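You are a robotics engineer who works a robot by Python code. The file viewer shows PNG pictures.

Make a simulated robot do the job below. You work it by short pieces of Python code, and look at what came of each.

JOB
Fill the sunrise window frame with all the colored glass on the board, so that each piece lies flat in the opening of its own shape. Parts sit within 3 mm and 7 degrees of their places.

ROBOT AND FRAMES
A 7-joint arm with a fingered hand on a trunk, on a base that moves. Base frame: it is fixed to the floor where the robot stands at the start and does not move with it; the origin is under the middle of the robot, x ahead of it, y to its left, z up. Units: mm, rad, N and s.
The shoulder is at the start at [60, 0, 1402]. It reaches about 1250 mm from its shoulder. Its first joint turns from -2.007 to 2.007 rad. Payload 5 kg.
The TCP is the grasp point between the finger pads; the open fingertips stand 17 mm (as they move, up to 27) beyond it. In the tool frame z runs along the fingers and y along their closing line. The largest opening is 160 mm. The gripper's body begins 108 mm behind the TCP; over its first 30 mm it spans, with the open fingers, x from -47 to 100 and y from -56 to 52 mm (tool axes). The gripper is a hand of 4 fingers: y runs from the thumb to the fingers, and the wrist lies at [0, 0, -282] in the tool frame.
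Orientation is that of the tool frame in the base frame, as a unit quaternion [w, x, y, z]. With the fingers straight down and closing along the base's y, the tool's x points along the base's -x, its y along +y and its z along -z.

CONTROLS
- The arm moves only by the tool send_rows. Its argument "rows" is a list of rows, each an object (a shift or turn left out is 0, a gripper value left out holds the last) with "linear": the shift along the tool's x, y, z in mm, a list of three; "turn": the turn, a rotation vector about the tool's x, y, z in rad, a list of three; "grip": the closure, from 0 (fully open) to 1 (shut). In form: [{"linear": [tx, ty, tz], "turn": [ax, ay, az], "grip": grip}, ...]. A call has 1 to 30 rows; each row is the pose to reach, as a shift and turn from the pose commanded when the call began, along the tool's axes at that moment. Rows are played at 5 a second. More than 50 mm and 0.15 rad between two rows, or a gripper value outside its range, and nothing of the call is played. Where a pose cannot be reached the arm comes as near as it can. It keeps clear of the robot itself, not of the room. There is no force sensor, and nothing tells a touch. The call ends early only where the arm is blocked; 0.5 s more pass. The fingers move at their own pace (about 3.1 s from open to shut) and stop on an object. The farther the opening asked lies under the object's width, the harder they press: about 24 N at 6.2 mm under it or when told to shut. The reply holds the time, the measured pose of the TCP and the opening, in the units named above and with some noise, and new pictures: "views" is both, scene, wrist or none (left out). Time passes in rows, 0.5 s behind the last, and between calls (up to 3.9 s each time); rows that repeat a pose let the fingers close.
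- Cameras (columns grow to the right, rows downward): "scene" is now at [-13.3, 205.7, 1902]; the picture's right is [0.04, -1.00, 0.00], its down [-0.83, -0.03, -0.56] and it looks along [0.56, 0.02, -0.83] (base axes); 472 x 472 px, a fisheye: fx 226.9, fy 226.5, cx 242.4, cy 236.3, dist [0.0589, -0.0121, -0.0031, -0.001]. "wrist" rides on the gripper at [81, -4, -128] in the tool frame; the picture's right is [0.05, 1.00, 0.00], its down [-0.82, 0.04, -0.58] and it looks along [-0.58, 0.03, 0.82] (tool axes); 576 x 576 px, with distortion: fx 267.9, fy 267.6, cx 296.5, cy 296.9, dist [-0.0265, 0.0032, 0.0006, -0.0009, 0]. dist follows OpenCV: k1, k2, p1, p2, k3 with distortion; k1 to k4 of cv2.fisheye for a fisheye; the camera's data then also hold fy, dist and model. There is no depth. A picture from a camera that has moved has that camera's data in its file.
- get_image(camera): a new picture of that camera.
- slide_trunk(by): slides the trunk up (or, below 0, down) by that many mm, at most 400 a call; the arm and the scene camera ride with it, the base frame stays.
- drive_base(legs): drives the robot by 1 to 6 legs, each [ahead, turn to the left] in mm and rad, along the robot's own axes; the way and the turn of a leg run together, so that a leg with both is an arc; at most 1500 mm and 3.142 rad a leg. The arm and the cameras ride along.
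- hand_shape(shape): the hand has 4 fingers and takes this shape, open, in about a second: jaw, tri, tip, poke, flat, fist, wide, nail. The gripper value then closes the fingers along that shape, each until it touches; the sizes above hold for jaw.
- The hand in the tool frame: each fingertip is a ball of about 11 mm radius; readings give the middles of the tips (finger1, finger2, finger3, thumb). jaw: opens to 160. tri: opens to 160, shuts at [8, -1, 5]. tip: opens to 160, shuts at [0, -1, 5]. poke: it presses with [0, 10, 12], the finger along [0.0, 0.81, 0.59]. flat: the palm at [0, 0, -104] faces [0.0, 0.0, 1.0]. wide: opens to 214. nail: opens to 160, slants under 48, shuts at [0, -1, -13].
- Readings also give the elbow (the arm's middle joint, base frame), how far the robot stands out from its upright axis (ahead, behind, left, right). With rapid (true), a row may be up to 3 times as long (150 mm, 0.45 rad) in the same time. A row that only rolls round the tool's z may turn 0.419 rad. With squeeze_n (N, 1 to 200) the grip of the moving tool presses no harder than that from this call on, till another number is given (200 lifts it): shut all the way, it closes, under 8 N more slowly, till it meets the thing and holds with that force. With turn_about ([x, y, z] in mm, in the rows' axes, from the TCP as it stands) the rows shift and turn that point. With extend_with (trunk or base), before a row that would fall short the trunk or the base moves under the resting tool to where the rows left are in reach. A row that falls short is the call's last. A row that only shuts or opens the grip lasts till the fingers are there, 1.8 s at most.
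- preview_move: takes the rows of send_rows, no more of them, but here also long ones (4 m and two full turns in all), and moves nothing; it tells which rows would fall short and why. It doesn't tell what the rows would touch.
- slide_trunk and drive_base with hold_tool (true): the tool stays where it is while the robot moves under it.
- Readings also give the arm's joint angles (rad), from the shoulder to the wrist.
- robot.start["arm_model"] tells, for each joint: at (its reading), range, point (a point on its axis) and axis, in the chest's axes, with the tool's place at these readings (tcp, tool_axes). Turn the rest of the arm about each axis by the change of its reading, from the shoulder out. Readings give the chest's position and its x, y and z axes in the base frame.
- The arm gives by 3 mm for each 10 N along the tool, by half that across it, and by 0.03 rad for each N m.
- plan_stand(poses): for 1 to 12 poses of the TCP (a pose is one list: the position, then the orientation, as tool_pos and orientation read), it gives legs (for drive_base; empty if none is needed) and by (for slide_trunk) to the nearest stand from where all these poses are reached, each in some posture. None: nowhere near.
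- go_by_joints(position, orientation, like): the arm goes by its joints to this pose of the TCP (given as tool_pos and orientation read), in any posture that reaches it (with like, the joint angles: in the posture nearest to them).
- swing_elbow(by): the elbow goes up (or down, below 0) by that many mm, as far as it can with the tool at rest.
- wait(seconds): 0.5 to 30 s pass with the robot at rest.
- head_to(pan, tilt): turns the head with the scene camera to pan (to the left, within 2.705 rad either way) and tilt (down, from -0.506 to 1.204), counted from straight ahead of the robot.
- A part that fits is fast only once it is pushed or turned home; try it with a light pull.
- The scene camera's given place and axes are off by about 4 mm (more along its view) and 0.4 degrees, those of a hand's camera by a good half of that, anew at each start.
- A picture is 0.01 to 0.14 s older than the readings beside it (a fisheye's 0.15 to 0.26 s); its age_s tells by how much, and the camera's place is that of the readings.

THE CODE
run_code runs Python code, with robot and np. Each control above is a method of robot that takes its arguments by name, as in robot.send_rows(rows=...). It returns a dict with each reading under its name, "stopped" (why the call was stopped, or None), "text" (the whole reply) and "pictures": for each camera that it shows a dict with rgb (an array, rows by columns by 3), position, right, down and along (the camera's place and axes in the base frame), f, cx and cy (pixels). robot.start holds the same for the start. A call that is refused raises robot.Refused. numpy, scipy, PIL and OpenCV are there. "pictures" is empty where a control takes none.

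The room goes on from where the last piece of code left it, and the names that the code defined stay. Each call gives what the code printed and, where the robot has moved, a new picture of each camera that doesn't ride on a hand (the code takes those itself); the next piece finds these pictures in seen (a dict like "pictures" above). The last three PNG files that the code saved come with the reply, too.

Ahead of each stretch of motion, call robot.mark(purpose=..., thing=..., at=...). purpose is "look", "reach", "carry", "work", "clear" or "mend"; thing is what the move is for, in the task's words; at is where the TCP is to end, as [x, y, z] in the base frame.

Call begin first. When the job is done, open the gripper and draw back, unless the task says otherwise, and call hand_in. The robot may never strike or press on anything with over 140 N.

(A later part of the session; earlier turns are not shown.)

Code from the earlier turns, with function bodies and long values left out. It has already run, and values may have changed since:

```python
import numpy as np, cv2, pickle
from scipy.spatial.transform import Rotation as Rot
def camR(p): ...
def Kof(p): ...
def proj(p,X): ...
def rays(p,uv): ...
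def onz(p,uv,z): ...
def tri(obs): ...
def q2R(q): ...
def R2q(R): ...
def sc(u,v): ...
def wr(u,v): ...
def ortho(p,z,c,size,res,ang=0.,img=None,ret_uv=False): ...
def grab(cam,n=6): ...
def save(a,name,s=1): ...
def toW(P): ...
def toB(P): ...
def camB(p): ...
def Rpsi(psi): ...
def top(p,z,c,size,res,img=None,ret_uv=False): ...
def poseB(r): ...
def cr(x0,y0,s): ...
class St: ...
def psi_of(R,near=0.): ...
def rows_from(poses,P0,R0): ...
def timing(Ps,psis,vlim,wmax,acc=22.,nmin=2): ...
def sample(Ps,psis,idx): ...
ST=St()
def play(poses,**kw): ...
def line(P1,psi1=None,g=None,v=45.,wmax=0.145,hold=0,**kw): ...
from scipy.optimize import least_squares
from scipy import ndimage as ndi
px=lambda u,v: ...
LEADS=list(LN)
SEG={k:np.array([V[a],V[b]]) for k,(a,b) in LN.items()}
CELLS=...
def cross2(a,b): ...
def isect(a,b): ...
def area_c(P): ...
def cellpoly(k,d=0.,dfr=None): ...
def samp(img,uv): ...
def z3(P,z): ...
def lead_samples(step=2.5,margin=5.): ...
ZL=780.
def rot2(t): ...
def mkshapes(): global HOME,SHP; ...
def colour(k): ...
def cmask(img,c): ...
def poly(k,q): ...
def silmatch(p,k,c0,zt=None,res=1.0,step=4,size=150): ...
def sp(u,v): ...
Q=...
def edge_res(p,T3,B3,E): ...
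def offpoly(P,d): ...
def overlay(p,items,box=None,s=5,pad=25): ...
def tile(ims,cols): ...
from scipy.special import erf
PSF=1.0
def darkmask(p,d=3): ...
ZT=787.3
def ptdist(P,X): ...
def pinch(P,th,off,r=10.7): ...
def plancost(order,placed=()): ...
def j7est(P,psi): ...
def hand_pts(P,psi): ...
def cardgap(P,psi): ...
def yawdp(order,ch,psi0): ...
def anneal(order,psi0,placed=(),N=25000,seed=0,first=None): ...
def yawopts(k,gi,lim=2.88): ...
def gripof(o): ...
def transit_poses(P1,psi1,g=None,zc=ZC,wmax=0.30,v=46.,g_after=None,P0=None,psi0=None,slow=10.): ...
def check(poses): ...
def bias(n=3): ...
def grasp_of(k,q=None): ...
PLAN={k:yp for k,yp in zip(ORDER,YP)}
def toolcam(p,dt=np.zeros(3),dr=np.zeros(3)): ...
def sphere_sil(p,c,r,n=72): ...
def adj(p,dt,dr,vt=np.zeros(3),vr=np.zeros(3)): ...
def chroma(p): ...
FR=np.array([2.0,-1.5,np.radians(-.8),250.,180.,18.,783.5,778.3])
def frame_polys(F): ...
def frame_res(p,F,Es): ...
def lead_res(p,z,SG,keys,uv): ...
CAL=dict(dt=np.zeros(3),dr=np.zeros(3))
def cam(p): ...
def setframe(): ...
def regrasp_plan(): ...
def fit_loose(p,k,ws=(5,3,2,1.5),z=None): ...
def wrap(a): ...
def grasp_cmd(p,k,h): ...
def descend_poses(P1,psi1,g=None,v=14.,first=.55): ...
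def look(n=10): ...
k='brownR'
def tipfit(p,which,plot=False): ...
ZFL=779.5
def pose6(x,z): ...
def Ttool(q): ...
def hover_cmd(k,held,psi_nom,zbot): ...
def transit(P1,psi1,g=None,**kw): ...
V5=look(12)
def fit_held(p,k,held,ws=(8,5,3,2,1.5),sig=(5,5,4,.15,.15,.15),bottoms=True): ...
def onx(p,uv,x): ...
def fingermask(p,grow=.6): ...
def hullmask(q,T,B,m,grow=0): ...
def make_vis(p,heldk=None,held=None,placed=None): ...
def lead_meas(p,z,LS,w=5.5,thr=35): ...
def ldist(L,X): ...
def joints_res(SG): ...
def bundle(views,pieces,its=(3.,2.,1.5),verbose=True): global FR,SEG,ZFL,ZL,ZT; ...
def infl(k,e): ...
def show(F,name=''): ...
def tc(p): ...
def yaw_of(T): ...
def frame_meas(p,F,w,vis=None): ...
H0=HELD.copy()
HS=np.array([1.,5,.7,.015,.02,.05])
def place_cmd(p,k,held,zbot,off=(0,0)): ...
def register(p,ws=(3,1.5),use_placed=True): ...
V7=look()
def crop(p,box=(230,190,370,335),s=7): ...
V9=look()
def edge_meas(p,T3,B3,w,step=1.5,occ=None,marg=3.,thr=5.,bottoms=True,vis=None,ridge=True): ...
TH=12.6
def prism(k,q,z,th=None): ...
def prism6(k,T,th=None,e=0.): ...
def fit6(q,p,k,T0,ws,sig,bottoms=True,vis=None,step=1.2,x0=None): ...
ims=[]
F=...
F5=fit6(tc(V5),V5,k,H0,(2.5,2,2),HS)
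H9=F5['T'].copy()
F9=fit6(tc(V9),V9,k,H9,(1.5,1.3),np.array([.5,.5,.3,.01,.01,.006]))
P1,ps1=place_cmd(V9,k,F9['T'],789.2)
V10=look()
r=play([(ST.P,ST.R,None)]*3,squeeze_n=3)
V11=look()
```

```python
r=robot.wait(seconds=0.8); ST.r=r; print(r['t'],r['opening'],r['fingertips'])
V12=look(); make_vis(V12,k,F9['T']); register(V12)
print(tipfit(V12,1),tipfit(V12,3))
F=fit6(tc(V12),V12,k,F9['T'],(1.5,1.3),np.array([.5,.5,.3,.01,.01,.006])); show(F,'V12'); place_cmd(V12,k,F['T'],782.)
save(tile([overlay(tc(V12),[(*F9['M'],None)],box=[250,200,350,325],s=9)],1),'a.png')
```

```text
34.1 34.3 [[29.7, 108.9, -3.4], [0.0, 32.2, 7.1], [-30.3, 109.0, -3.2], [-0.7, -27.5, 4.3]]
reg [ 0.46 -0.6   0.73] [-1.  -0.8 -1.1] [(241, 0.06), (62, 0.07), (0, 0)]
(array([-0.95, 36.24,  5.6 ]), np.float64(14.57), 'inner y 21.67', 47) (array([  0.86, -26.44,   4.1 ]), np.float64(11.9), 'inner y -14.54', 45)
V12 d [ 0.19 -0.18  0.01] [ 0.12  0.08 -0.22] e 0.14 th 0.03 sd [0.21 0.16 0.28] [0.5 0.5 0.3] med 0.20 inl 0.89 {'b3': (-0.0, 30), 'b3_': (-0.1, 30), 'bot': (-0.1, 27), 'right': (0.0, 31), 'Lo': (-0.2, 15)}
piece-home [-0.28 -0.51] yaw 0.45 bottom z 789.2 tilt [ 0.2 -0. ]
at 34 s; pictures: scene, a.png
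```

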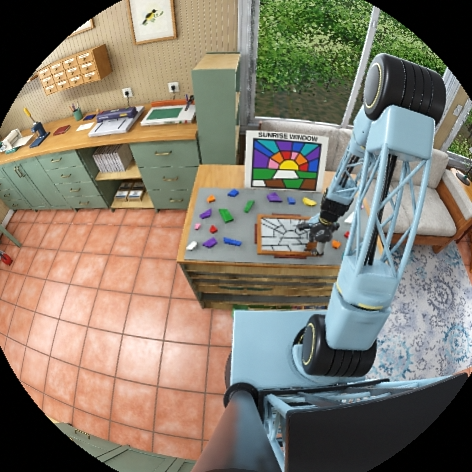

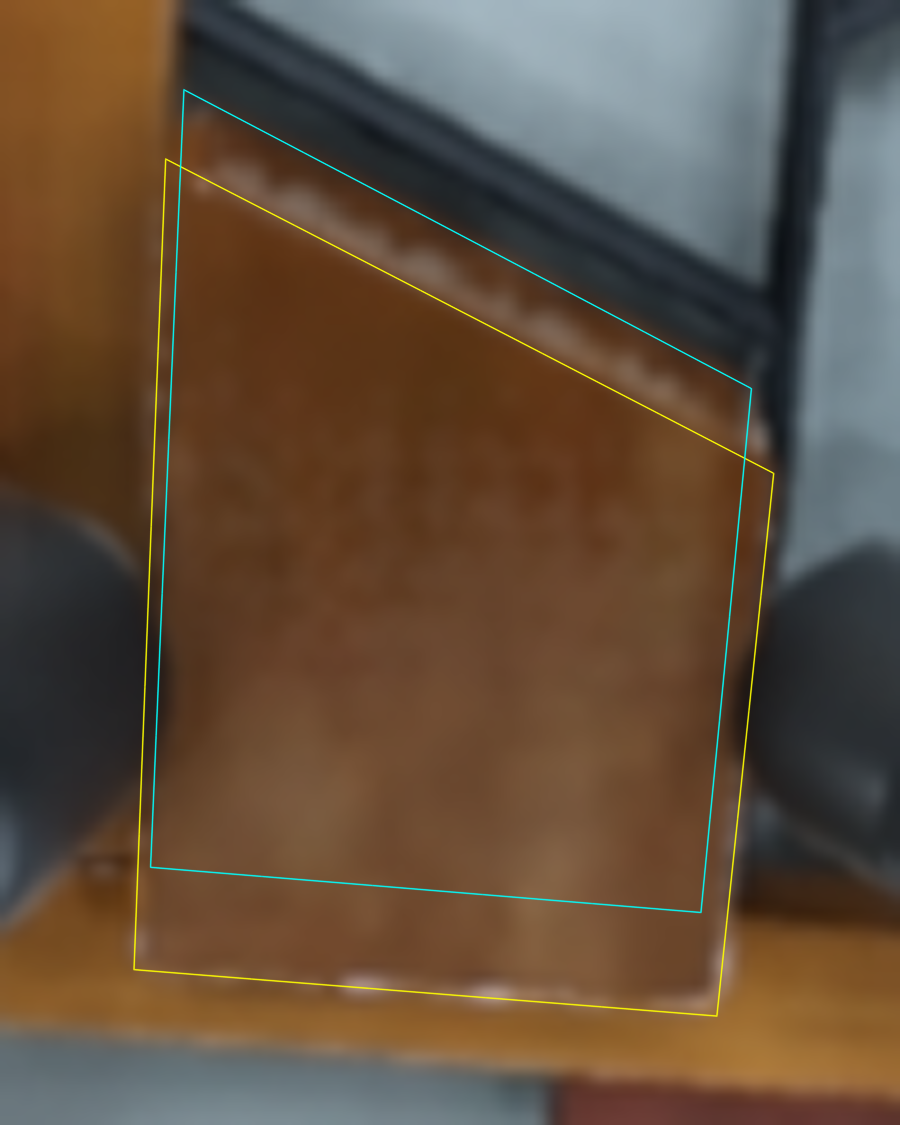

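```python
P1=ST.P+[.3,.4,0]; ps1=ST.psi-np.radians(.2)
robot.mark(purpose='clear',thing='brown glass piece for the lower right corner',at=toW(P1).tolist())
r=play([(P1,Rpsi(ps1),None),(P1,Rpsi(ps1),None),(P1,Rpsi(ps1),gripof(48)),(P1,Rpsi(ps1),gripof(48))]); print(r['fingertips'])
V13=look(); make_vis(V13,placed={k:np.r_[HOME[k],0]}); register(V13)
F=fit6(cam(V13),V13,k,pose6(np.r_[HOME[k],0],ZFL+TH),(4,3,2,1.5),np.array([2,2,2,.08,.08,.05])); show(F,'V13')
save(tile([overlay(cam(V13),[(*F['M'],F['E'])],box=[230,180,370,325],s=7),crop(V13,(230,180,370,325))],2),'a.png')
```

```text
t 35.8 n 4 P [ 99.6 -75.8 810.3] psi -87.9 err [ 0.4 -0.5  0.4] [ 1. -3.  4.] open 47.6 j7 -0.412 stop None
[[30.1, 123.7, -13.8], [-0.3, 34.6, 5.9], [-30.2, 120.5, -11.8], [0.0, -36.5, 3.8]]
reg [ 0.45 -0.62  0.73] [-1.  -0.7 -1.4] [(275, 0.06), (65, 0.07), (0, 0)]
V13 d [-0.26 -1.01  0.17] [ 1.68 -0.9   0.14] e 0.05 th -0.08 sd [0.71 0.17 1.31] [1.7 1.1 0.5] med 0.25 inl 0.79 {'b3': (-0.1, 29), 'b3_': (0.2, 30), 'bot': (0.1, 45), 'right': (-0.1, 31), 'Lo': (0.0, 30)}
at 36 s; pictures: scene, a.png
```

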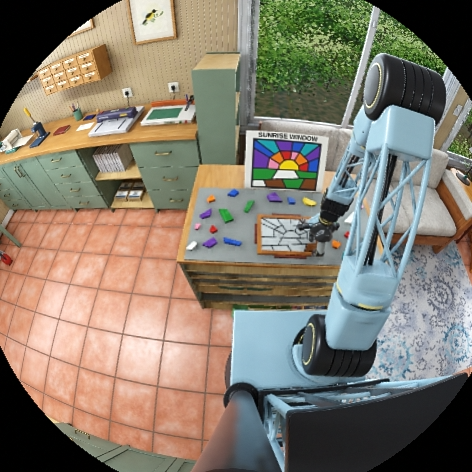

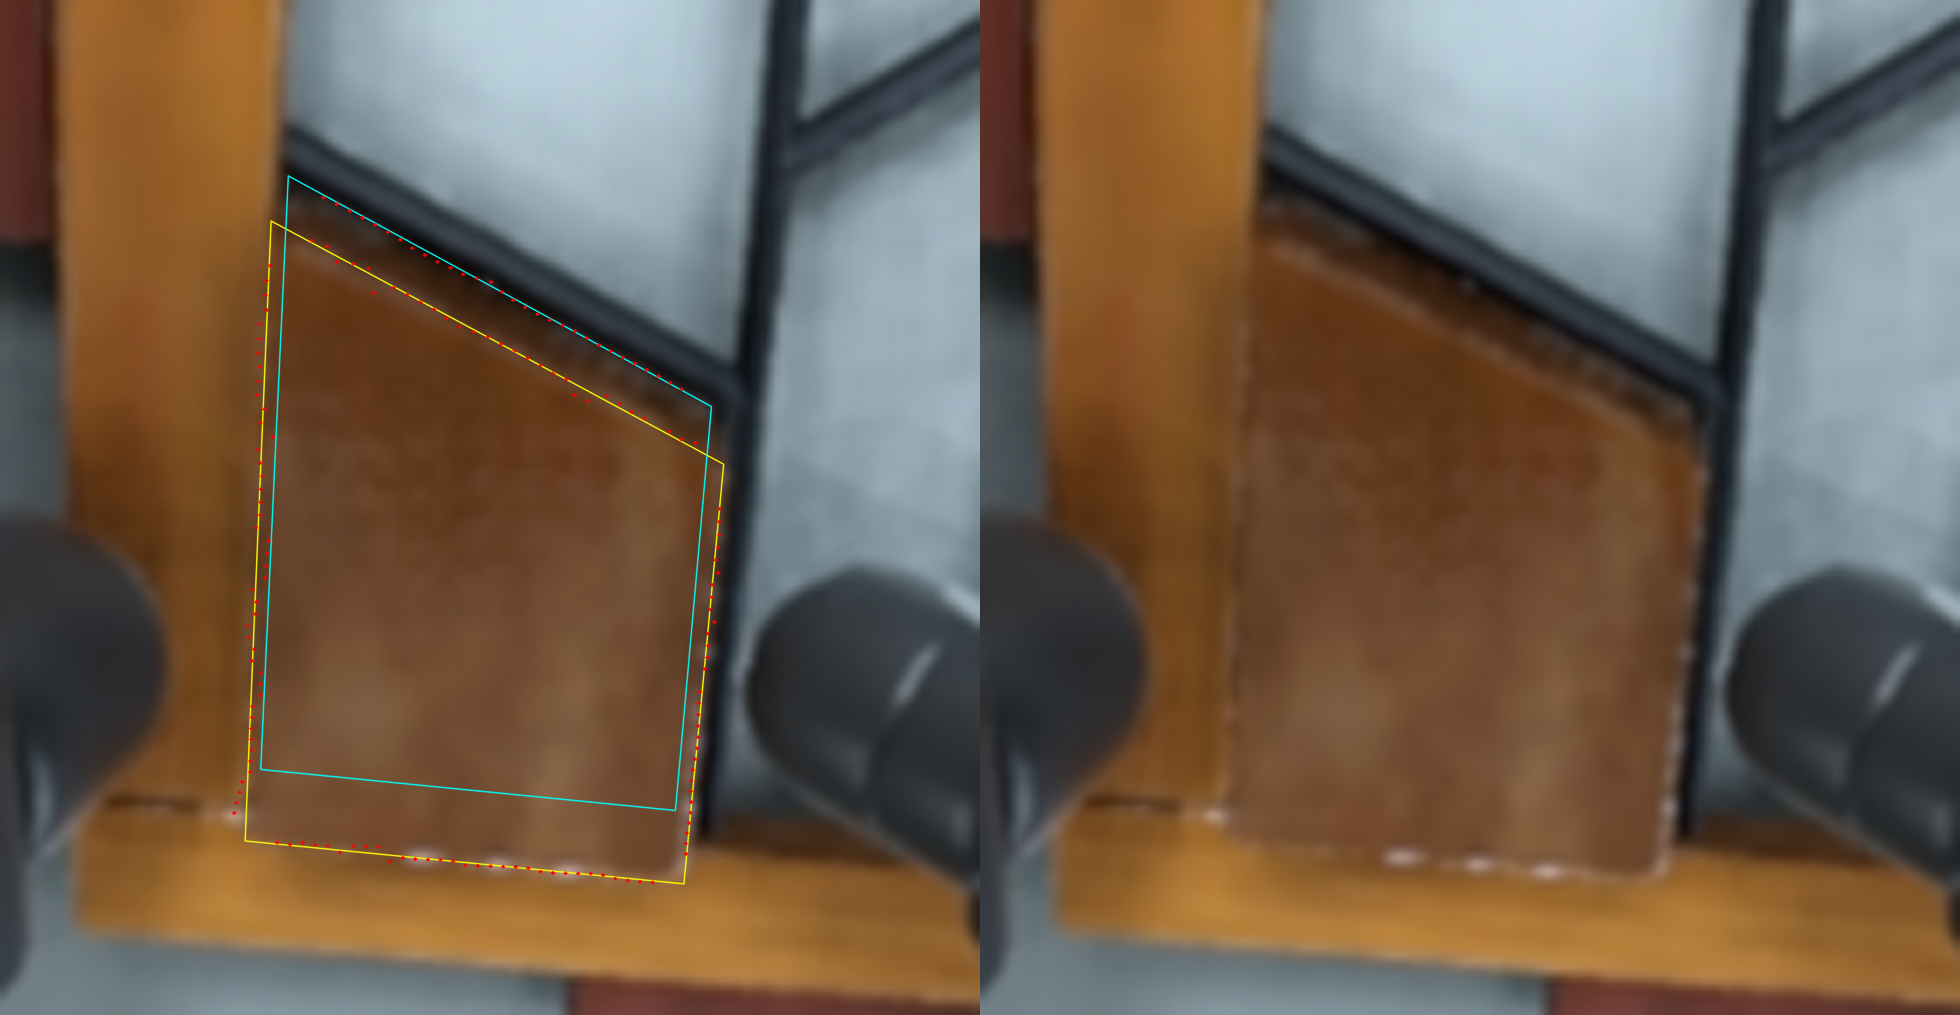

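```python
PLACED={'brownR':np.r_[F['T'][:2,3],yaw_of(F['T'])]}; ZPT=lambda: ZFL+TH
print(tipfit(V13,1),tipfit(V13,3))
PCXY=np.array([0.9,0.0]); ZLOW=21.8; LOG={}
def make_vis(p,heldk=None,held=None,placed=None):
    placed=dict(PLACED if placed is None else placed); p['placed']=placed
    def vf(q,lead,skip=None,pieces=True):
        m=np.zeros((576,576),np.uint8)
        if heldk: hullmask(tc(p),*prism6(heldk,held),m); m=cv2.dilate(m,np.ones((7,7),np.uint8))
        if pieces:
            for j,x in placed.items():
                if j!=skip: hullmask(q,*prism(j,x,ZPT()),m)
        m=cv2.dilate(m|p['occ'].astype(np.uint8),np.ones((13,13) if lead else (5,5),np.uint8))
        def vis(X):
            uv=np.clip(np.round(proj(q,X)).astype(int),0,575); return (m[uv[:,1],uv[:,0]]==0)&((X-q['position'])@q['along']>30)
        return vis
    p['visf']=vf
def register(p,ws=(3,1.5),known=None,quiet=False):
    p['vc']=np.zeros(6); known=known or {}
    for w in ws:
        q=cam(p); LS=lead_samples(2.,4.); vf=p['visf']
        idx,uv,off,wid=lead_meas(q,ZL,LS,5.5)
        if len(idx):
            ok=(np.abs(off)<w)&vf(q,True)(onz(q,uv,ZL)); idx,uv=idx[ok],uv[ok]
        lk=[LS[i][0] for i in idx]; Ef=frame_meas(q,FR,w*1.7+.3,vf(q,False)); vh=vf(q,False,pieces=False)
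        Ep={j:edge_meas(q,*prism(j,x,ZPT()),w*1.2,step=2.5,occ=p['occ'],bottoms=False,vis=vh) for j,x in known.items()}
        def parts(v):
            q=adj(p,CAL['dt'],CAL['dr'],v[:3],v[3:])
            return [lead_res(q,ZL,SEG,lk,uv),frame_res(q,FR,Ef)*.7,np.concatenate([np.zeros(0)]+[edge_res(q,*prism(j,known[j],ZPT()),E)*E[:,7]*.5 for j,E in Ep.items()])]
        def f(v):
            R=np.concatenate(parts(v)); R=np.sign(R)*np.sqrt(2*.3**2*(np.sqrt(1+(R/.3)**2)-1))/.8
            return np.r_[R,v[:3]/.6,v[3:]/.0015]
        s=least_squares(f,p['vc'],x_scale=[1,1,1,.005,.005,.005]); p['vc']=s.x
    p['Ef']=Ef; p['Ep']=Ep; p['luv']=uv; q=cam(p)
    J=s.jac; Cv=np.linalg.pinv(J.T@J); d=q['Pt']-[0,0,18]-q['position']; A=np.c_[np.eye(3),-np.array([[0,-d[2],d[1]],[d[2],0,-d[0]],[-d[1],d[0],0]])]
    if not quiet: print(' reg',s.x[:3].round(2),(s.x[3:]*1e3).round(1),[(len(r_),round(float(np.median(np.abs(r_))),2) if len(r_) else 0) for r_ in parts(s.x)],'sd',np.sqrt(np.diag(A@Cv@A.T)).round(2),'act-cmd',(q['Pt']-p['cmdP']).round(1),(Rot.from_matrix(q['Rt']@p['cmdR'].T).as_rotvec()*1e3).round(0))
def colscore(q,p,k,T):
    """how well the outline parts the piece's colour from the rest"""
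    Pin=z3(infl(k,-1.1),0.)@T[:3,:3].T+T[:3,3]; Pout=z3(infl(k,1.3),0.)@T[:3,:3].T+T[:3,3]; Pref=z3(infl(k,-3.),0.)@T[:3,:3].T+T[:3,3]; n=len(Pin); tot=[]
    for i in range(n):
        m=max(2,int(np.linalg.norm(Pin[i]-Pin[(i+1)%n])/2)); s=np.linspace(.1,.9,m)[:,None]
        U=[proj(q,X[i]+(X[(i+1)%n]-X[i])*s) for X in (Pin,Pout,Pref)]; ii=np.clip(np.round(U[1]).astype(int),0,575); ok=~p['occ'][ii[:,1],ii[:,0]]
        a,b,c=[samp(p['rgb'],u) for u in U]
        tot.append((np.minimum(np.linalg.norm(b-c,axis=1),45)-np.minimum(np.linalg.norm(a-c,axis=1),45))[ok])
    return np.concatenate(tot).mean()
def coarse(q,p,k,T0,rng,step=.6,yaws=(0,)):
    best=None
    for a in yaws:
        for dx in np.arange(-rng[0],rng[0]+.01,step):
            for dy in np.arange(-rng[1],rng[1]+.01,step):
                T=T0.copy(); T[:3,:3]=Rot.from_rotvec([0,0,a]).as_matrix()@T0[:3,:3]; T[:2,3]+=(dx,dy); s=colscore(q,p,k,T)-.3*np.hypot(dx,dy)
                if best is None or s>best[0]: best=(s,np.array([dx,dy,0,0,0,a,0,0]))
    return best[1]
def pic(p,q,F,s=None,pad=16):
    A=proj(q,np.r_[F['M'][0],F['M'][1]]); box=[int(max(0,A[:,0].min()-pad)),int(max(0,A[:,1].min()-pad)),int(min(576,A[:,0].max()+pad)),int(min(576,A[:,1].max()+pad))]
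    s=s or int(max(2,min(8,620//(box[3]-box[1]),620//(box[2]-box[0]))))
    return overlay(q,[(*F['M'],F['E'])],box=box,s=s)
def hold(n=1,g=None): return [(ST.P.copy(),ST.R.copy(),g)]*n
BIAS=np.array([0,0,-1.])
def approach(k,name,extra=12.,hov=36.):
    c,g=grasp_of(k); psi=PLAN[k][0]; psi+=(g['th']+Q[k][2]-psi+np.pi/2)%np.pi-np.pi/2
    P1=np.r_[c,ZT+10+hov]-np.r_[Rpsi(psi)[:2,:2]@PCXY,0]-BIAS
    poses=transit(P1,psi,gripof(g['w']+extra),g_after=ST.P[2]+12)
    t=check(poses)['text']; assert t.startswith('every row'),t
    robot.mark(purpose='reach',thing=name,at=toW(P1-[0,0,hov]).tolist())
    play(poses); p=look(); LOG[k]=dict(hover=p,name=name)
    return refit_loose(k)
def refit_loose(k,rng=6):
    p=LOG[k]['hover']; q=cam(p); T0=pose6(Q[k],ZT)
    x=coarse(q,p,k,T0,(rng,rng),1.2,np.radians([-9,-6,-3,0,3,6,9]) if rng>2 else (0,))
    F=fit6(q,p,k,T0,(3,2,1.5),np.array([9,9,.05,.001,.001,.3]),x0=x); show(F,' loose'); Q[k]=np.r_[F['T'][:2,3],yaw_of(F['T'])]
    LOG[k]['Floose']=F; return pic(p,q,F)
def grasp(k,ztop=10.,squeeze=5,nhold=4):
    p=LOG[k]['hover']; q=cam(p); c,g=grasp_of(k); psa=psi_of(q['Rt'],ST.psi)
    d=(g['th']+Q[k][2]-psa+np.pi/2)%np.pi-np.pi/2; Rn=Rot.from_rotvec([0,0,d]).as_matrix()@q['Rt']
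    P1=ST.P+(np.r_[c,ZT]-Rn@np.r_[PCXY,ztop]-q['Pt']); P1[2]=(P1[2]+ZT+ztop-BIAS[2])/2; ps1=ST.psi+d
    assert np.linalg.norm(P1[:2]-ST.P[:2])<12 and abs(d)<.3
    poses=descend_poses(P1,ps1); r=play(poses+[(P1,Rpsi(ps1),1.)]*nhold,squeeze_n=squeeze); print(' w %.1f'%g['w'],r['fingertips'])
    p=look(); LOG[k]['closed']=p; q=cam(p); T0=pose6(Q[k],ZT)
    F=fit6(q,p,k,T0,(2.5,2,1.5),np.array([5,5,.05,.001,.001,.2]),x0=coarse(q,p,k,T0,(2.4,2.4),.8)); show(F,' closed')
    LOG[k]['held0']=LOG[k]['held']=np.linalg.inv(Ttool(q))@F['T']; print(' in tool',LOG[k]['held'][:3,3].round(2))
    return pic(p,q,F)
def hover_cmd(k,held,psi_nom,zbot):
    Rz=Rpsi(0.)@held[:3,:3]; a=np.arctan2(Rz[1,0]-Rz[0,1],Rz[0,0]+Rz[1,1]); psi=psi_nom+wrap(-a-psi_nom)
    return np.r_[HOME[k],zbot+TH]-Rpsi(psi)@held[:3,3],psi
def place_cmd(p,k,held,zbot,off=(0,0),quiet=False):
    Tt=Ttool(cam(p)); Tw=Tt@held; d=-yaw_of(Tw); Rz=Rot.from_rotvec([0,0,d]).as_matrix()
    cb=Tw[:3,3]-Tw[:3,2]*TH*.6
    dev=np.abs(np.array([(v@rot2(-d).T+cb[:2]-HOME[k]-off-v) for v in SHP[k]])); p['dev']=float(np.linalg.norm(dev,axis=1).max())
    if not quiet: print(' piece-home',(cb[:2]-HOME[k]).round(2),'yaw %.2f'%np.degrees(-d),'bottom z %.1f'%(Tw[2,3]-TH),'tilt',np.degrees(Tw[:2,2]).round(1),'worst corner %.2f'%p['dev'])
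    want=np.r_[HOME[k]+off,zbot+TH*.4]-Rz@(cb-Tt[:3,3])
    return p['cmdP']+want-Tt[:3,3],psi_of(p['cmdR'],ST.psi)+d
KNOWN={}
def measure_held(k,key,first=False):
    p=look(); LOG[k][key]=p; H=LOG[k]['held']
    if first: x0=coarse(tc(p),p,k,H,(1.8,3.),.6); F=fit6(tc(p),p,k,H,(2,1.7,1.5),np.array([1.,5,1.,.02,.04,.05]),x0=x0)
    else: F=fit6(tc(p),p,k,H,(1.5,1.3),np.array([.3,.3,.3,.005,.01,.004]))
    show(F,' held'); LOG[k]['held']=F['T']; LOG[k]['F'+key]=F; make_vis(p,k,F['T']); register(p,known=KNOWN); place_cmd(p,k,F['T'],790.)
    return pic(p,tc(p),F)
def carry(k,zbot=798.):
    P1,ps1=hover_cmd(k,LOG[k]['held'],PLAN[k][1],zbot)
    poses=transit(P1-BIAS,ps1,None,slow=8.,zc=842.); t=check(poses)['text']; assert t.startswith('every row'),t
    robot.mark(purpose='carry',thing=LOG[k]['name'],at=toW(P1-[0,0,12]).tolist())
    r=play(poses); print(' ',r['fingertips'])
    return measure_held(k,'over',True)
def obstacles():
    xs,ys=np.meshgrid(np.arange(-160,165,.7),np.arange(-125,120,.7)); X=np.c_[xs.ravel(),ys.ravel()]; Z=np.full(len(X),ZFL)
    for n in LEADS:
        a,b=SEG[n]; t=np.clip((X-a)@(b-a)/((b-a)@(b-a)),0,1); Z[np.linalg.norm(X-a-np.outer(t,b-a),axis=1)<1.6]=ZL+1.5
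    Y=np.abs((X-FR[:2])@rot2(FR[2]))-FR[3:5]/2; m=Y.max(1); Z[m>0]=FR[6]+.3; Z[m>FR[5]]=783.
    return X,Z
OBX,OBZ=obstacles()
def lowest_tcp(k,held,psi,opens,placed=None):
    R=Rpsi(psi); P=np.r_[HOME[k],0]-R@held[:3,3]; out=[]
    near=np.linalg.norm(OBX-P[:2],axis=1)<60; X=OBX[near]; Z=OBZ[near].copy()
    for j,x in (PLACED if placed is None else placed).items(): Z[ptdist(poly(j,x),X)==0]=ZPT()
    yc=(held[:3,:3]@np.r_[grasp_of(k)[1]['c'],0]+held[:3,3])[1]
    for sg in (1,-1):
        z=0
        for o in np.linspace(*opens,5):
            c=P[:2]+R[:2,:2]@np.array([.9,yc+sg*(o/2+11.5)]); d=np.linalg.norm(X-c,axis=1); m=d<12
            z=max(z,(Z[m]+np.sqrt(144-d[m]**2)-12).max()+ZLOW)
        out.append(z)
    return out
def lower(k,off=(0,0),marg=.5,key='low',zbot=None,src='over'):
    p=LOG[k][src]; H=LOG[k]['held']; w=grasp_of(k)[1]['w']
    zs=lowest_tcp(k,H,ST.psi,(w-3,w+8)); zb=max(max(zs)+marg-H[2,3]-TH,ZFL+.5) if zbot is None else zbot
    print(' lowest TCP (finger, thumb)',np.round(zs,1),'bottom %.1f, drop %.1f'%(zb,zb-ZFL)); LOG[k]['zb']=zb; LOG[k]['off']=off
    P1,ps1=place_cmd(p,k,H,zb,np.array(off,float),quiet=True); assert np.linalg.norm(P1[:2]-ST.P[:2])<8
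    play(descend_poses(P1,ps1,v=6.,first=.6)); return measure_held(k,key)
def fit_placed(p,k,x0=None,free=True,ws=(3,2,1.5)):
    q=cam(p); T0=pose6(np.r_[HOME[k],0],ZPT())
    x=coarse(q,p,k,T0,(2.4,2.4),.6) if x0 is None else x0
    return fit6(q,p,k,T0,ws,np.array([2,2,1.5,.06,.06,.05]) if free else np.array([2,2,.05,.001,.001,.05]),x0=x,bottoms=False)
def release(k,extra=9.):
    w=grasp_of(k)[1]['w']; robot.mark(purpose='clear',thing=LOG[k]['name'],at=toW(ST.P).tolist())
    r=play(hold(1,gripof(w+extra))); p=look(); LOG[k]['after']=p
    make_vis(p,placed={**PLACED,k:np.r_[HOME[k],0]}); register(p,known=KNOWN)
    F=fit_placed(p,k); show(F,' placed, free'); F2=fit_placed(p,k,free=False); show(F2,' placed, flat')
    PLACED[k]=np.r_[F2['T'][:2,3],yaw_of(F2['T'])]; print(' shift in tool axes',(cam(p)['Rt'].T@F2['x'][:3]).round(2))
    return pic(p,cam(p),F2,pad=28)
a=approach('red5','red glass ray for the right of the sun')
save(a,'a.png'); save(LOG['red5']['hover']['rgb'],'b.png',1.5)
```

```text
(array([ 2.16, 34.21,  5.6 ]), np.float64(9.58), 'inner y 24.62', 47) (array([  0.98, -35.78,   4.1 ]), np.float64(12.21), 'inner y -23.57', 39)
t 38.2 n 10 P [292.9   6.6 834.6] psi -123.4 err [-0.4  0.9 -1.2] [-1.  4. -1.] open 43.7 j7 -0.187 stop None
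 loose d [0.54 0.78 0.  ] [ 0.   -0.    0.21] e 0.07 th -0.06 sd [0.15 0.2  0.05] [0.1 0.1 0.9] med 0.17 inl 0.95 {'ray5': (-0.0, 26), 'sun5': (-0.0, 8), 'H': (-0.1, 20), 'H_': (0.2, 20), 'ring5': (-0.0, 22)}
at 38 s; pictures: scene, a.png, b.png
```

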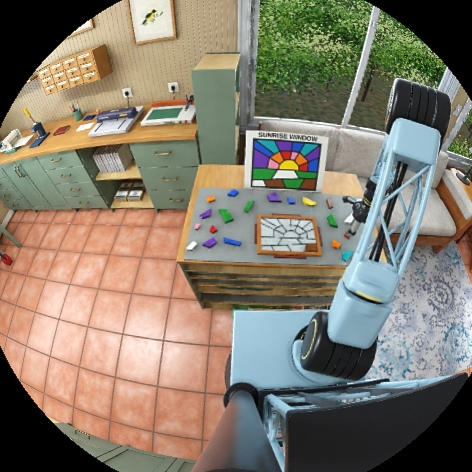

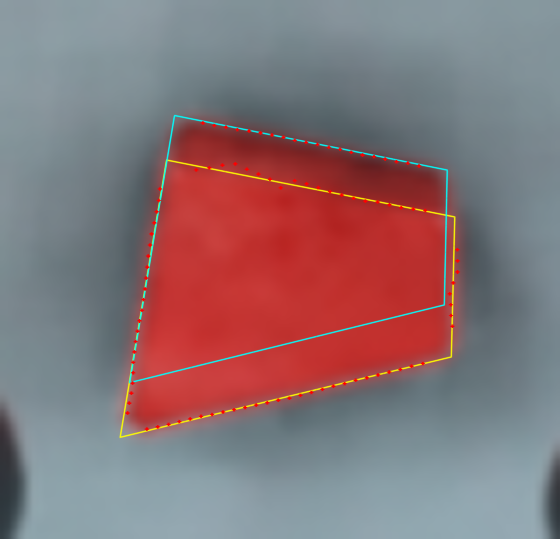

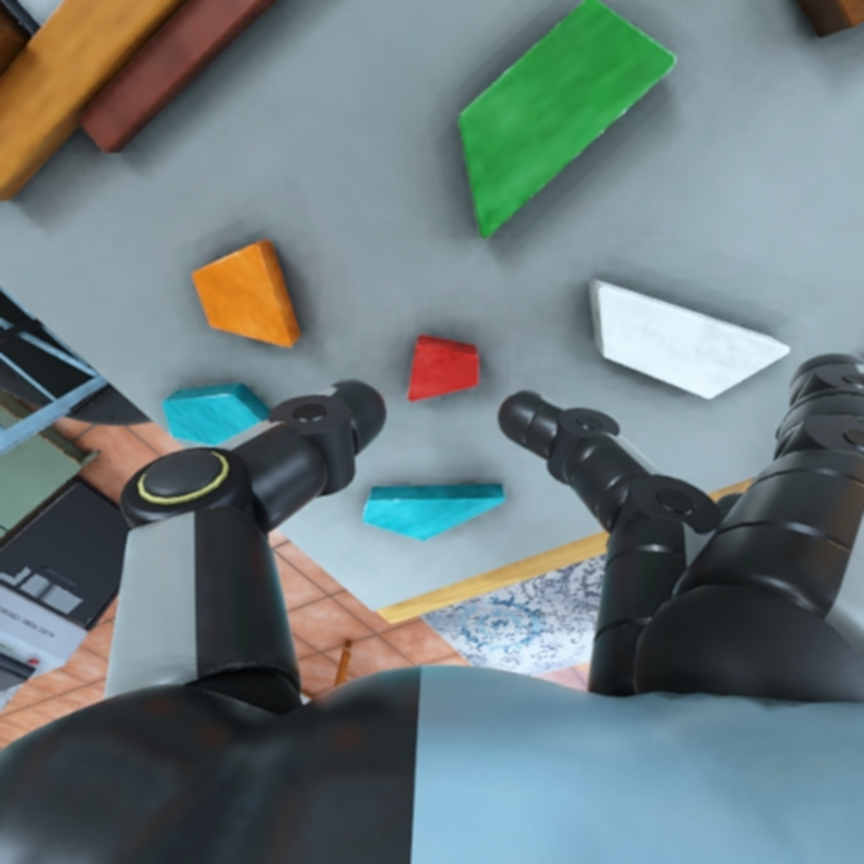

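```python
PCXY=np.array([0.9,0.3])
a=grasp('red5',ztop=9.8,squeeze=5); save(a,'a.png')
```

```text
t 41.5 n 9 P [294.2   7.9 798.8] psi -123.1 err [ 0.9  1.1 -0.5] [ 3. -0. -1.] open 27.5 j7 -0.202 stop None
 w 31.0 [[30.4, 105.4, -2.1], [0.6, 22.5, 6.3], [-29.9, 103.7, 0.8], [0.0, -27.3, 4.5]]
 closed d [-1.2   0.04  0.  ] [-0.   -0.   -1.34] e 0.17 th -0.13 sd [0.21 0.34 0.05] [0.1 0.1 1. ] med 0.20 inl 0.97 {'ray5': (-0.0, 26), 'H': (-0.2, 20), 'H_': (0.3, 20), 'ring5': (-0.2, 4)}
 in tool [-0.77 -3.38  9.86]
at 42 s; pictures: scene, a.png
```

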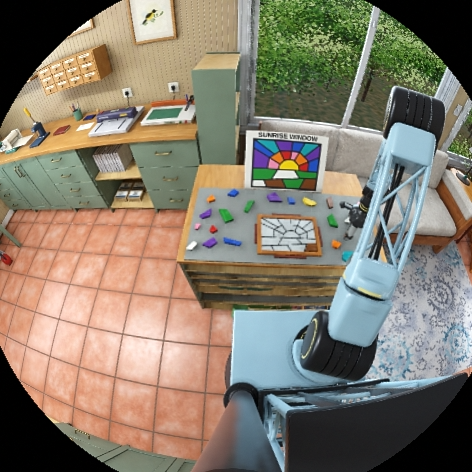

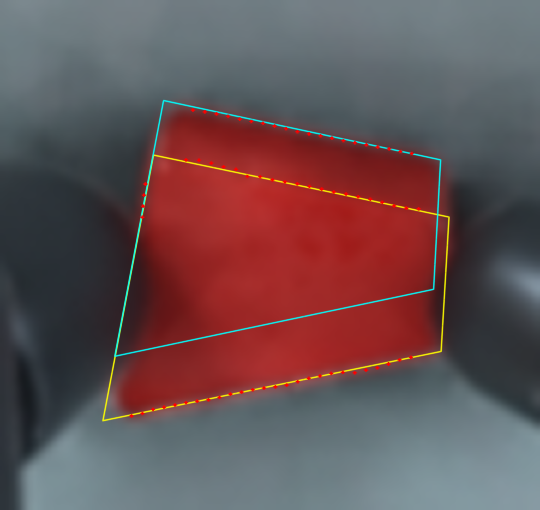

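```python
src=r'''
def edge_meas(p,T3,B3,w,step=1.5,occ=None,marg=None,thr=5.,bottoms=True,vis=None,ridge=True,tight=False):
    """rows: edge, bottom?, s, u, v, nu, nv, weight, contrast"""
    n=len(T3); C=p['position']; out=[]; img=p['rgb']
    up=T3[0]-B3[0]; up=up/np.linalg.norm(up)
    D=np.roll(T3,-1,0)-T3; D/=np.linalg.norm(D,axis=1)[:,None]; al=np.arccos(np.clip(-(D*np.roll(D,1,0)).sum(1),-1,1))
    mg=np.maximum(1.7,1.6/np.tan(al/2)+.5) if marg is None else np.full(n,float(marg))
    for i in range(n):
        a,b=T3[i],T3[(i+1)%n]; L=np.linalg.norm(b-a); nrm=np.cross(b-a,up)/L
        m0,m1=mg[i],mg[(i+1)%n]
        if L-m0-m1<0: continue
        s=np.linspace(m0,L-m1,int((L-m0-m1)/step)+1)/L
        facing=(C-a)@nrm>0
        for bot in ((0,1) if facing else (0,)):
            A,B=(B3[i],B3[(i+1)%n]) if bot else (a,b)
            P=A+np.outer(s,B-A); uv=proj(p,P)
            ok=(uv.min(1)>5)&(uv.max(1)<570)&((P-C)@p['along']>30)
            if not ok.any(): continue
            P,uv,sv=P[ok],uv[ok],s[ok]
            t=proj(p,P+(B-A)/L*.5)-uv; t/=np.maximum(np.linalg.norm(t,axis=1),1e-9)[:,None]
            nn=np.c_[-t[:,1],t[:,0]]; ww=w; gap=0.
            sg=np.sign(((proj(p,P+nrm*.5)-uv)*nn).sum(1)); nn=nn*sg[:,None]   # outward
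            if facing:
                gp=np.abs(((proj(p,P+(T3[0]-B3[0])*(1 if bot else -1))-uv)*nn).sum(1)); gap=gp.mean()
                if bot and (gap<4.5 or not bottoms): continue
                if gap>=4.5: ww=min(w,gap*.55)
            two=facing and .7<gap<4.5
            pad=3.0 if two else 4.5
            o=np.arange(-ww-pad,ww+pad+(gap if two else 0)+.01,.25)
            U=uv[:,None,:]+o[None,:,None]*nn[:,None,:]
            Cc=(samp(img,U)*2+samp(img,U+t[:,None,:]*.7)+samp(img,U-t[:,None,:]*.7)+samp(img,U+t[:,None,:]*1.4)*.5+samp(img,U-t[:,None,:]*1.4)*.5)/5
            ok=np.ones(len(sv),bool)
            if occ is not None:
                for e in ((-.7,) if tight and not bot and not two else (-2.,0,2.5)):
                    ii=np.clip(np.round(uv+nn*e).astype(int),0,575); ok&=~occ[ii[:,1],ii[:,0]]
            if vis is not None: ok&=vis(P)
            mn=Cc.min(-1); rid=mn[:,8:-8]-np.maximum(mn[:,:-16],mn[:,16:]); orid=o[8:-8]
            def ridge_at(j,x):
                if not ridge or bot: return None
                m=np.where((orid>x-1.6)&(orid<x+1.7))[0]
                if len(m)<3: return None
                b_=m[mn[j,m+8].argmax()]
                if rid[j,b_]<9 or b_ in (m[0],m[-1]): return None
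                lo,hi=max(0,b_+8-3),b_+8+4; c=np.polyfit(o[lo:hi],mn[j,lo:hi],2)
                return (np.clip(-c[1]/2/c[0],orid[b_]-.7,orid[b_]+.7) if c[0]<0 else orid[b_])+.3
            if two:
                xs=np.arange(-ww,ww+.01,.1)
                st=lambda x: .5+.5*erf((o[None,:]-x[:,None])/PSF/np.sqrt(2))
                s1_,s2_=st(xs),st(xs+gap)
                Bm=np.stack([1-s1_,s1_-s2_,s2_],-1); reg=np.tile(np.array([[[.6,-1,0]]])*.7,(len(xs),1,1)); Bm=np.concatenate([Bm,reg],1)
                Pi=np.linalg.pinv(Bm)
                for j in np.where(ok)[0]:
                    y=np.r_[Cc[j],np.zeros((1,3))]; co=Pi@y; e=((Bm@co-y)**2).sum((1,2)); m=e.argmin()
                    con=np.linalg.norm(co[m,0]-co[m,2])
                    if m in (0,len(xs)-1) or con<thr*2.5: continue
                    out.append((i,0,sv[j],*(uv[j]+nn[j]*xs[m]),*nn[j],.4,con/2.6))
                continue
            G=np.linalg.norm(Cc[:,4:]-Cc[:,:-4],axis=-1); oo=o[2:-2]
            for j in np.where(ok)[0]:
                g=G[j]; pk=np.where((g[1:-1]>=g[:-2])&(g[1:-1]>g[2:])&(g[1:-1]>thr)&(np.abs(oo[1:-1])<=ww))[0]+1
                if not len(pk): continue
                sc_=g[pk]*np.exp(-.5*(oo[pk]/ww)**2)
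                m=pk[sc_.argmax()] if (bot or not ridge) else pk[(sc_>.35*sc_.max())&(g[pk]>min(8,g[pk].max()-.01))|(sc_==sc_.max())][0]
                lo,hi=max(0,m-3),min(len(g),m+4); c=np.polyfit(oo[lo:hi],g[lo:hi],2)
                x=np.clip(-c[1]/2/c[0],oo[m]-.5,oo[m]+.5) if c[0]<0 else oo[m]
                xr=ridge_at(j,x); wt=min(1.,g[m]/15)*(.4 if bot else 1)
                if xr is not None: x=xr; wt*=.8
                out.append((i,bot,sv[j],*(uv[j]+nn[j]*(x-(gap/2 if gap<4.5 else 0))),*nn[j],wt,g[m]))
    return np.array(out).reshape(-1,9)
'''
exec(src)
def fit6(q,p,k,T0,ws,sig,bottoms=True,vis=None,step=.9,x0=None):
    x=np.zeros(8) if x0 is None else np.array(x0,float); sig=np.r_[sig,.2,.6]
    def T_(x):
        T=T0.copy(); T[:3,:3]=Rot.from_rotvec(x[3:6]).as_matrix()@T0[:3,:3]; T[:3,3]+=x[:3]; return T
    M=lambda x: prism6(k,T_(x),TH+x[7],x[6]+1e-9)
    if 'occt' not in p: p['occt']=fingermask(p,-.3) if 'r' in p and 'opening' in p['r'] else p['occ']
    for w in ws:
        E=edge_meas(q,*M(x),w,occ=p['occt'],step=step,bottoms=bottoms,vis=vis,tight=True)
        if len(E):
            cnt=np.array([((E[:,0]==e[0])&(E[:,1]==e[1])).sum() for e in E]); E[:,7]*=np.minimum(1.3,np.sqrt(16/cnt))   # an edge's errors are shared: long edges count less per sample
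        def f(y):
            R=edge_res(q,*M(y),E); R=np.sign(R)*np.sqrt(2*.3**2*(np.sqrt(1+(R/.3)**2)-1))*E[:,7]/.9
            return np.r_[R,y/sig]
        s=least_squares(f,x,x_scale=[1,1,1,.03,.03,.03,1,1]); x=s.x
    rs=edge_res(q,*M(x),E); sd=np.sqrt(np.diag(np.linalg.pinv(s.jac.T@s.jac)))
    return dict(T=T_(x),x=x,sd=sd,E=E,M=M(x),med=float(np.median(np.abs(rs))) if len(rs) else 9,inl=float((np.abs(rs)<.6).mean()) if len(rs) else 0,n=len(rs),per={CELLS[k][int(i)]+'_'*int(b):(round(float(np.median(rs[(E[:,0]==i)&(E[:,1]==b)])),1),int(((E[:,0]==i)&(E[:,1]==b)).sum())) for i,b in sorted(set(map(tuple,E[:,:2])))})
k='red5'; p=LOG[k]['closed']; q=cam(p); T0=pose6(Q[k],ZT)
F=fit6(q,p,k,T0,(2.5,2,1.5),np.array([5,5,.05,.001,.001,.2]),x0=coarse(q,p,k,T0,(2.4,2.4),.8)); show(F,' closed')
LOG[k]['held0']=LOG[k]['held']=np.linalg.inv(Ttool(q))@F['T']; print(LOG[k]['held'][:3,3],'grasp centre rel. centroid',grasp_of(k)[1]['c'])
im=p['rgb'].copy(); im[p['occt']&~ndi.binary_erosion(p['occt'])]=(255,255,0)
save(tile([pic(p,q,F,s=9,pad=25),cv2.resize(im[230:330,235:355],None,fx=8,fy=8,interpolation=cv2.INTER_NEAREST)],2),'a.png')
```

```text
closed d [-0.97  0.44 -0.  ] [ 0.   -0.    0.22] e 0.00 th -0.11 sd [0.17 0.24 0.05] [0.1 0.1 0.9] med 0.33 inl 0.72 {'ray5': (-0.0, 34), 'sun5': (0.7, 1), 'H': (-0.2, 28), 'H_': (0.3, 28), 'ring5': (0.1, 19)}
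[-0.7469283  -2.91867979  9.86188696] grasp centre rel. centroid [-1.68316941 -1.75129539]
at 42 s; pictures: a.png
```

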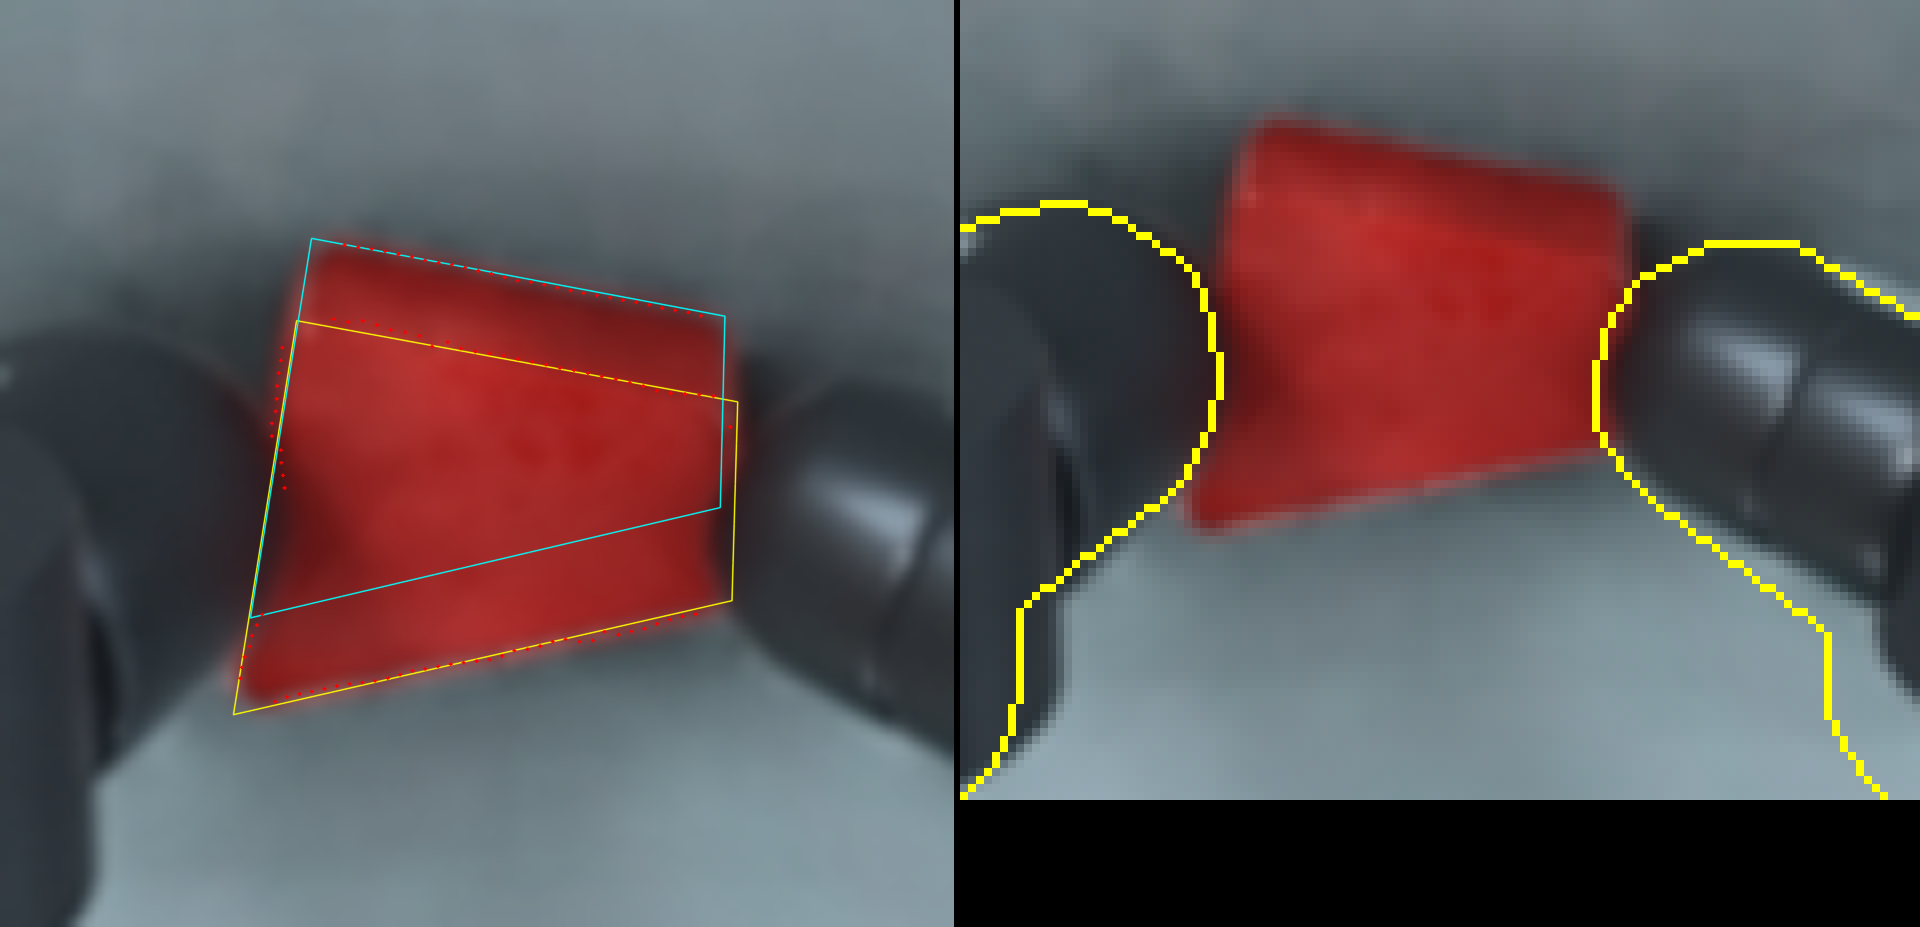

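```python
_fm=fingermask
def fingermask(p,grow=.6,_fm=_fm):
    t=np.array(p['r']['fingertips'],float); t[:,1]+=1.4; t[1,2]=5.8; t[3,2]=4.2
    return _fm({**p,'r':{'fingertips':t}},grow)
a=carry('red5'); save(a,'a.png'); save(LOG['red5']['over']['rgb'],'b.png',1.5)
```

```text
t 46.3 n 22 P [ 69.1  -8.4 820.3] psi 7.8 err [-0.2  0.5 -1.2] [3. 3. 3.] open 27.2 j7 -1.491 stop None
  [[30.0, 100.8, 1.1], [0.6, 22.5, 6.3], [-29.7, 100.2, 2.5], [0.0, -27.3, 4.5]]
 held d [-0.09 -0.01  0.13] [-0.47  0.53 -0.23] e -0.07 th -0.06 sd [0.48 0.17 0.81] [1.1 1.3 0.9] med 0.24 inl 0.79 {'ray5': (-0.0, 35), 'sun5': (-0.1, 5), 'H': (-0.1, 28), 'H_': (0.2, 28), 'ring5': (0.2, 11)}
 reg [ 0.64  0.59 -0.22] [-1.  -0.2 -0.2] [(256, 0.09), (159, 0.18), (0, 0)] sd [0.08 0.05 0.1 ] act-cmd [ 0.6  0.7 -1.1] [1. 2. 1.]
 piece-home [0.57 0.75] yaw 0.29 bottom z 797.7 tilt [0.4 0.4] worst corner 1.03
at 46 s; pictures: scene, a.png, b.png
```

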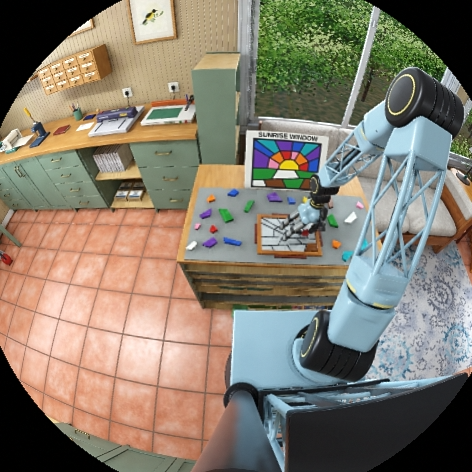

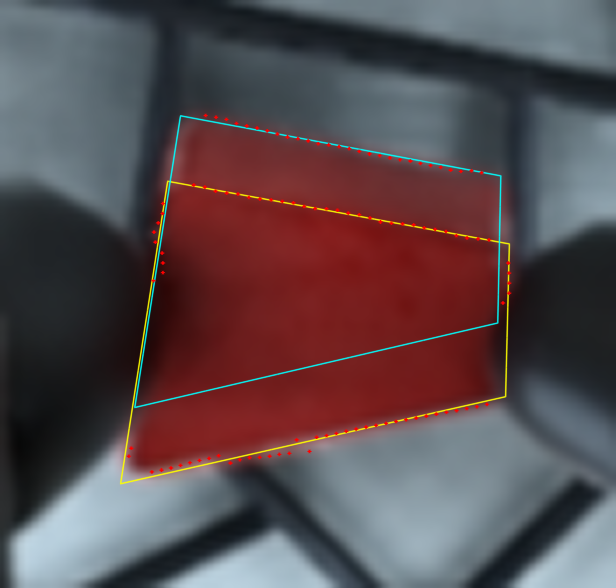

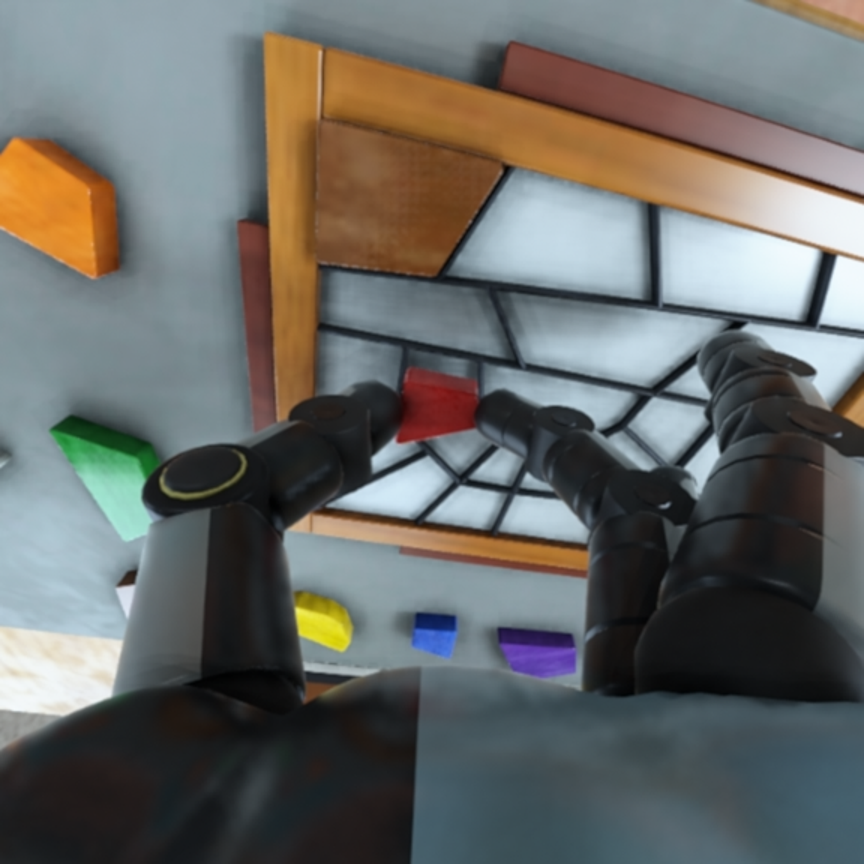

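```python
REG=[V13]; V13['placed']={'brownR':PLACED['brownR']}
def fit_multi(k,views=None,since=None,ws=(2.5,1.7,1.5),free=True,maxv=6,verbose=True):
    cand=[]
    for p in (views or REG):
        if k not in p.get('placed',{}) or p['r']['t']<LOG.get(k,{}).get('t_rest',0): continue
        q=cam(p); X=prism(k,PLACED[k],ZPT())[0]; D=np.concatenate([np.linspace(X[i],X[(i+1)%len(X)],8) for i in range(len(X))]); uv=proj(q,D)
        vis=p['visf'](q,False,pieces=False); ok=(uv.min(1)>5)&(uv.max(1)<570)&vis(D)
        if ok.mean()>.55: cand.append((ok.mean()/np.linalg.norm(X.mean(0)-q['position']),p,q,vis))
    cand.sort(key=lambda c:-c[0]); use=[]
    for c in cand:
        if all(np.linalg.norm(c[2]['position']-u[2]['position'])>25 for u in use) and len(use)<maxv: use.append(c)
    if not use: return None
    T0=pose6(np.r_[HOME[k],0],ZPT()); x=np.r_[PLACED[k][:2]-HOME[k],0,0,0,PLACED[k][2],0]
    sig=np.array([3,3,3,.1,.1,.1,.25]) if free else np.array([3,3,.03,.001,.001,.1,.25])
    def T_(x):
        T=T0.copy(); T[:3,:3]=Rot.from_rotvec(x[3:6]).as_matrix(); T[:3,3]+=x[:3]; return T
    M=lambda x: prism6(k,T_(x),TH,x[6]+1e-9)
    for w in ws:
        Es=[edge_meas(q,*M(x),w,occ=p['occ'],step=1.5,bottoms=False,vis=vis) for _,p,q,vis in use]
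        for E in Es:
            if len(E): cnt=np.array([(E[:,0]==e[0]).sum() for e in E]); E[:,7]*=np.minimum(1.,np.sqrt(10/cnt))
        def f(y):
            m=M(y); R=[]
            for (_,p,q,vis),E in zip(use,Es): r_=edge_res(q,*m,E); R.append(np.sign(r_)*np.sqrt(2*.3**2*(np.sqrt(1+(r_/.3)**2)-1))*E[:,7]/.9)
            return np.r_[np.concatenate(R),y/sig]
        s=least_squares(f,x,x_scale=[1,1,1,.03,.03,.03,1]); x=s.x
    sd=np.sqrt(np.diag(np.linalg.pinv(s.jac.T@s.jac))); zc=prism6(k,T_(x))[0][:,2]-ZPT()
    med=float(np.median(np.abs(np.concatenate([edge_res(c[2],*M(x),E) for c,E in zip(use,Es)]))))
    if verbose: print('%-8s'%k,len(use),'views  dxy',x[:2].round(2),'yaw %.1f'%np.degrees(x[5]),'dz %.2f±%.2f'%(x[2],sd[2]),'tilt',np.degrees(x[3:5]).round(1),'±',np.degrees(sd[3:5]).round(1),'corners',zc.round(1),'e %.2f med %.2f'%(x[6],med))
    return dict(x=x,sd=sd,use=use,Es=Es,M=M(x),zc=zc,T=T_(x))
REG.append(LOG['red5']['over'])
Fm=fit_multi('brownR'); Ff=fit_multi('brownR',free=False)
ims=[pic(c[1],c[2],dict(M=Fm['M'],E=E),pad=14) for c,E in zip(Fm['use'],Fm['Es'])]
def lowest_tcp(k,held,psi,opens,placed=None):
    R=Rpsi(psi); P=np.r_[HOME[k],0]-R@held[:3,3]; out=[]
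    X=OBX; Z=OBZ.copy()
    for j,x in (PLACED if placed is None else placed).items():
        m=np.linalg.norm(X-x[:2],axis=1)<65; Z[np.where(m)[0][ptdist(poly(j,x),X[m])==0]]=ZPT()
    yc=(held[:3,:3]@np.r_[grasp_of(k)[1]['c'],0]+held[:3,3])[1]
    def under(c,low):
        d=np.linalg.norm(X-c,axis=1); m=d<12
        return (Z[m]+np.sqrt(144-d[m]**2)-12).max()+low if m.any() else ZT+low
    for sg in (1,-1): out.append(max(under(P[:2]+R[:2,:2]@np.array([.9,yc+sg*(o/2+11.5)]),ZLOW) for o in np.linspace(*opens,5)))
    tips=np.array(ST.r['fingertips']); out.append(max(under(P[:2]+R[:2,:2]@tips[i,:2],tips[i,2]+13.5) for i in (0,2)))
    return out
ims.append(lower('red5')); save(tile(ims,3),'a.png')
```

```text
Traceback (most recent call last):
  File "code50", line 33, in <module>
    Fm=fit_multi('brownR'); Ff=fit_multi('brownR',free=False)
  File "code50", line 8, in fit_multi
    vis=p['visf'](q,False,pieces=False); ok=(uv.min(1)>5)&(uv.max(1)<570)&vis(D)
TypeError: make_vis.<locals>.vf() got an unexpected keyword argument 'pieces'
at 46 s; pictures: none, as the robot has not moved
```

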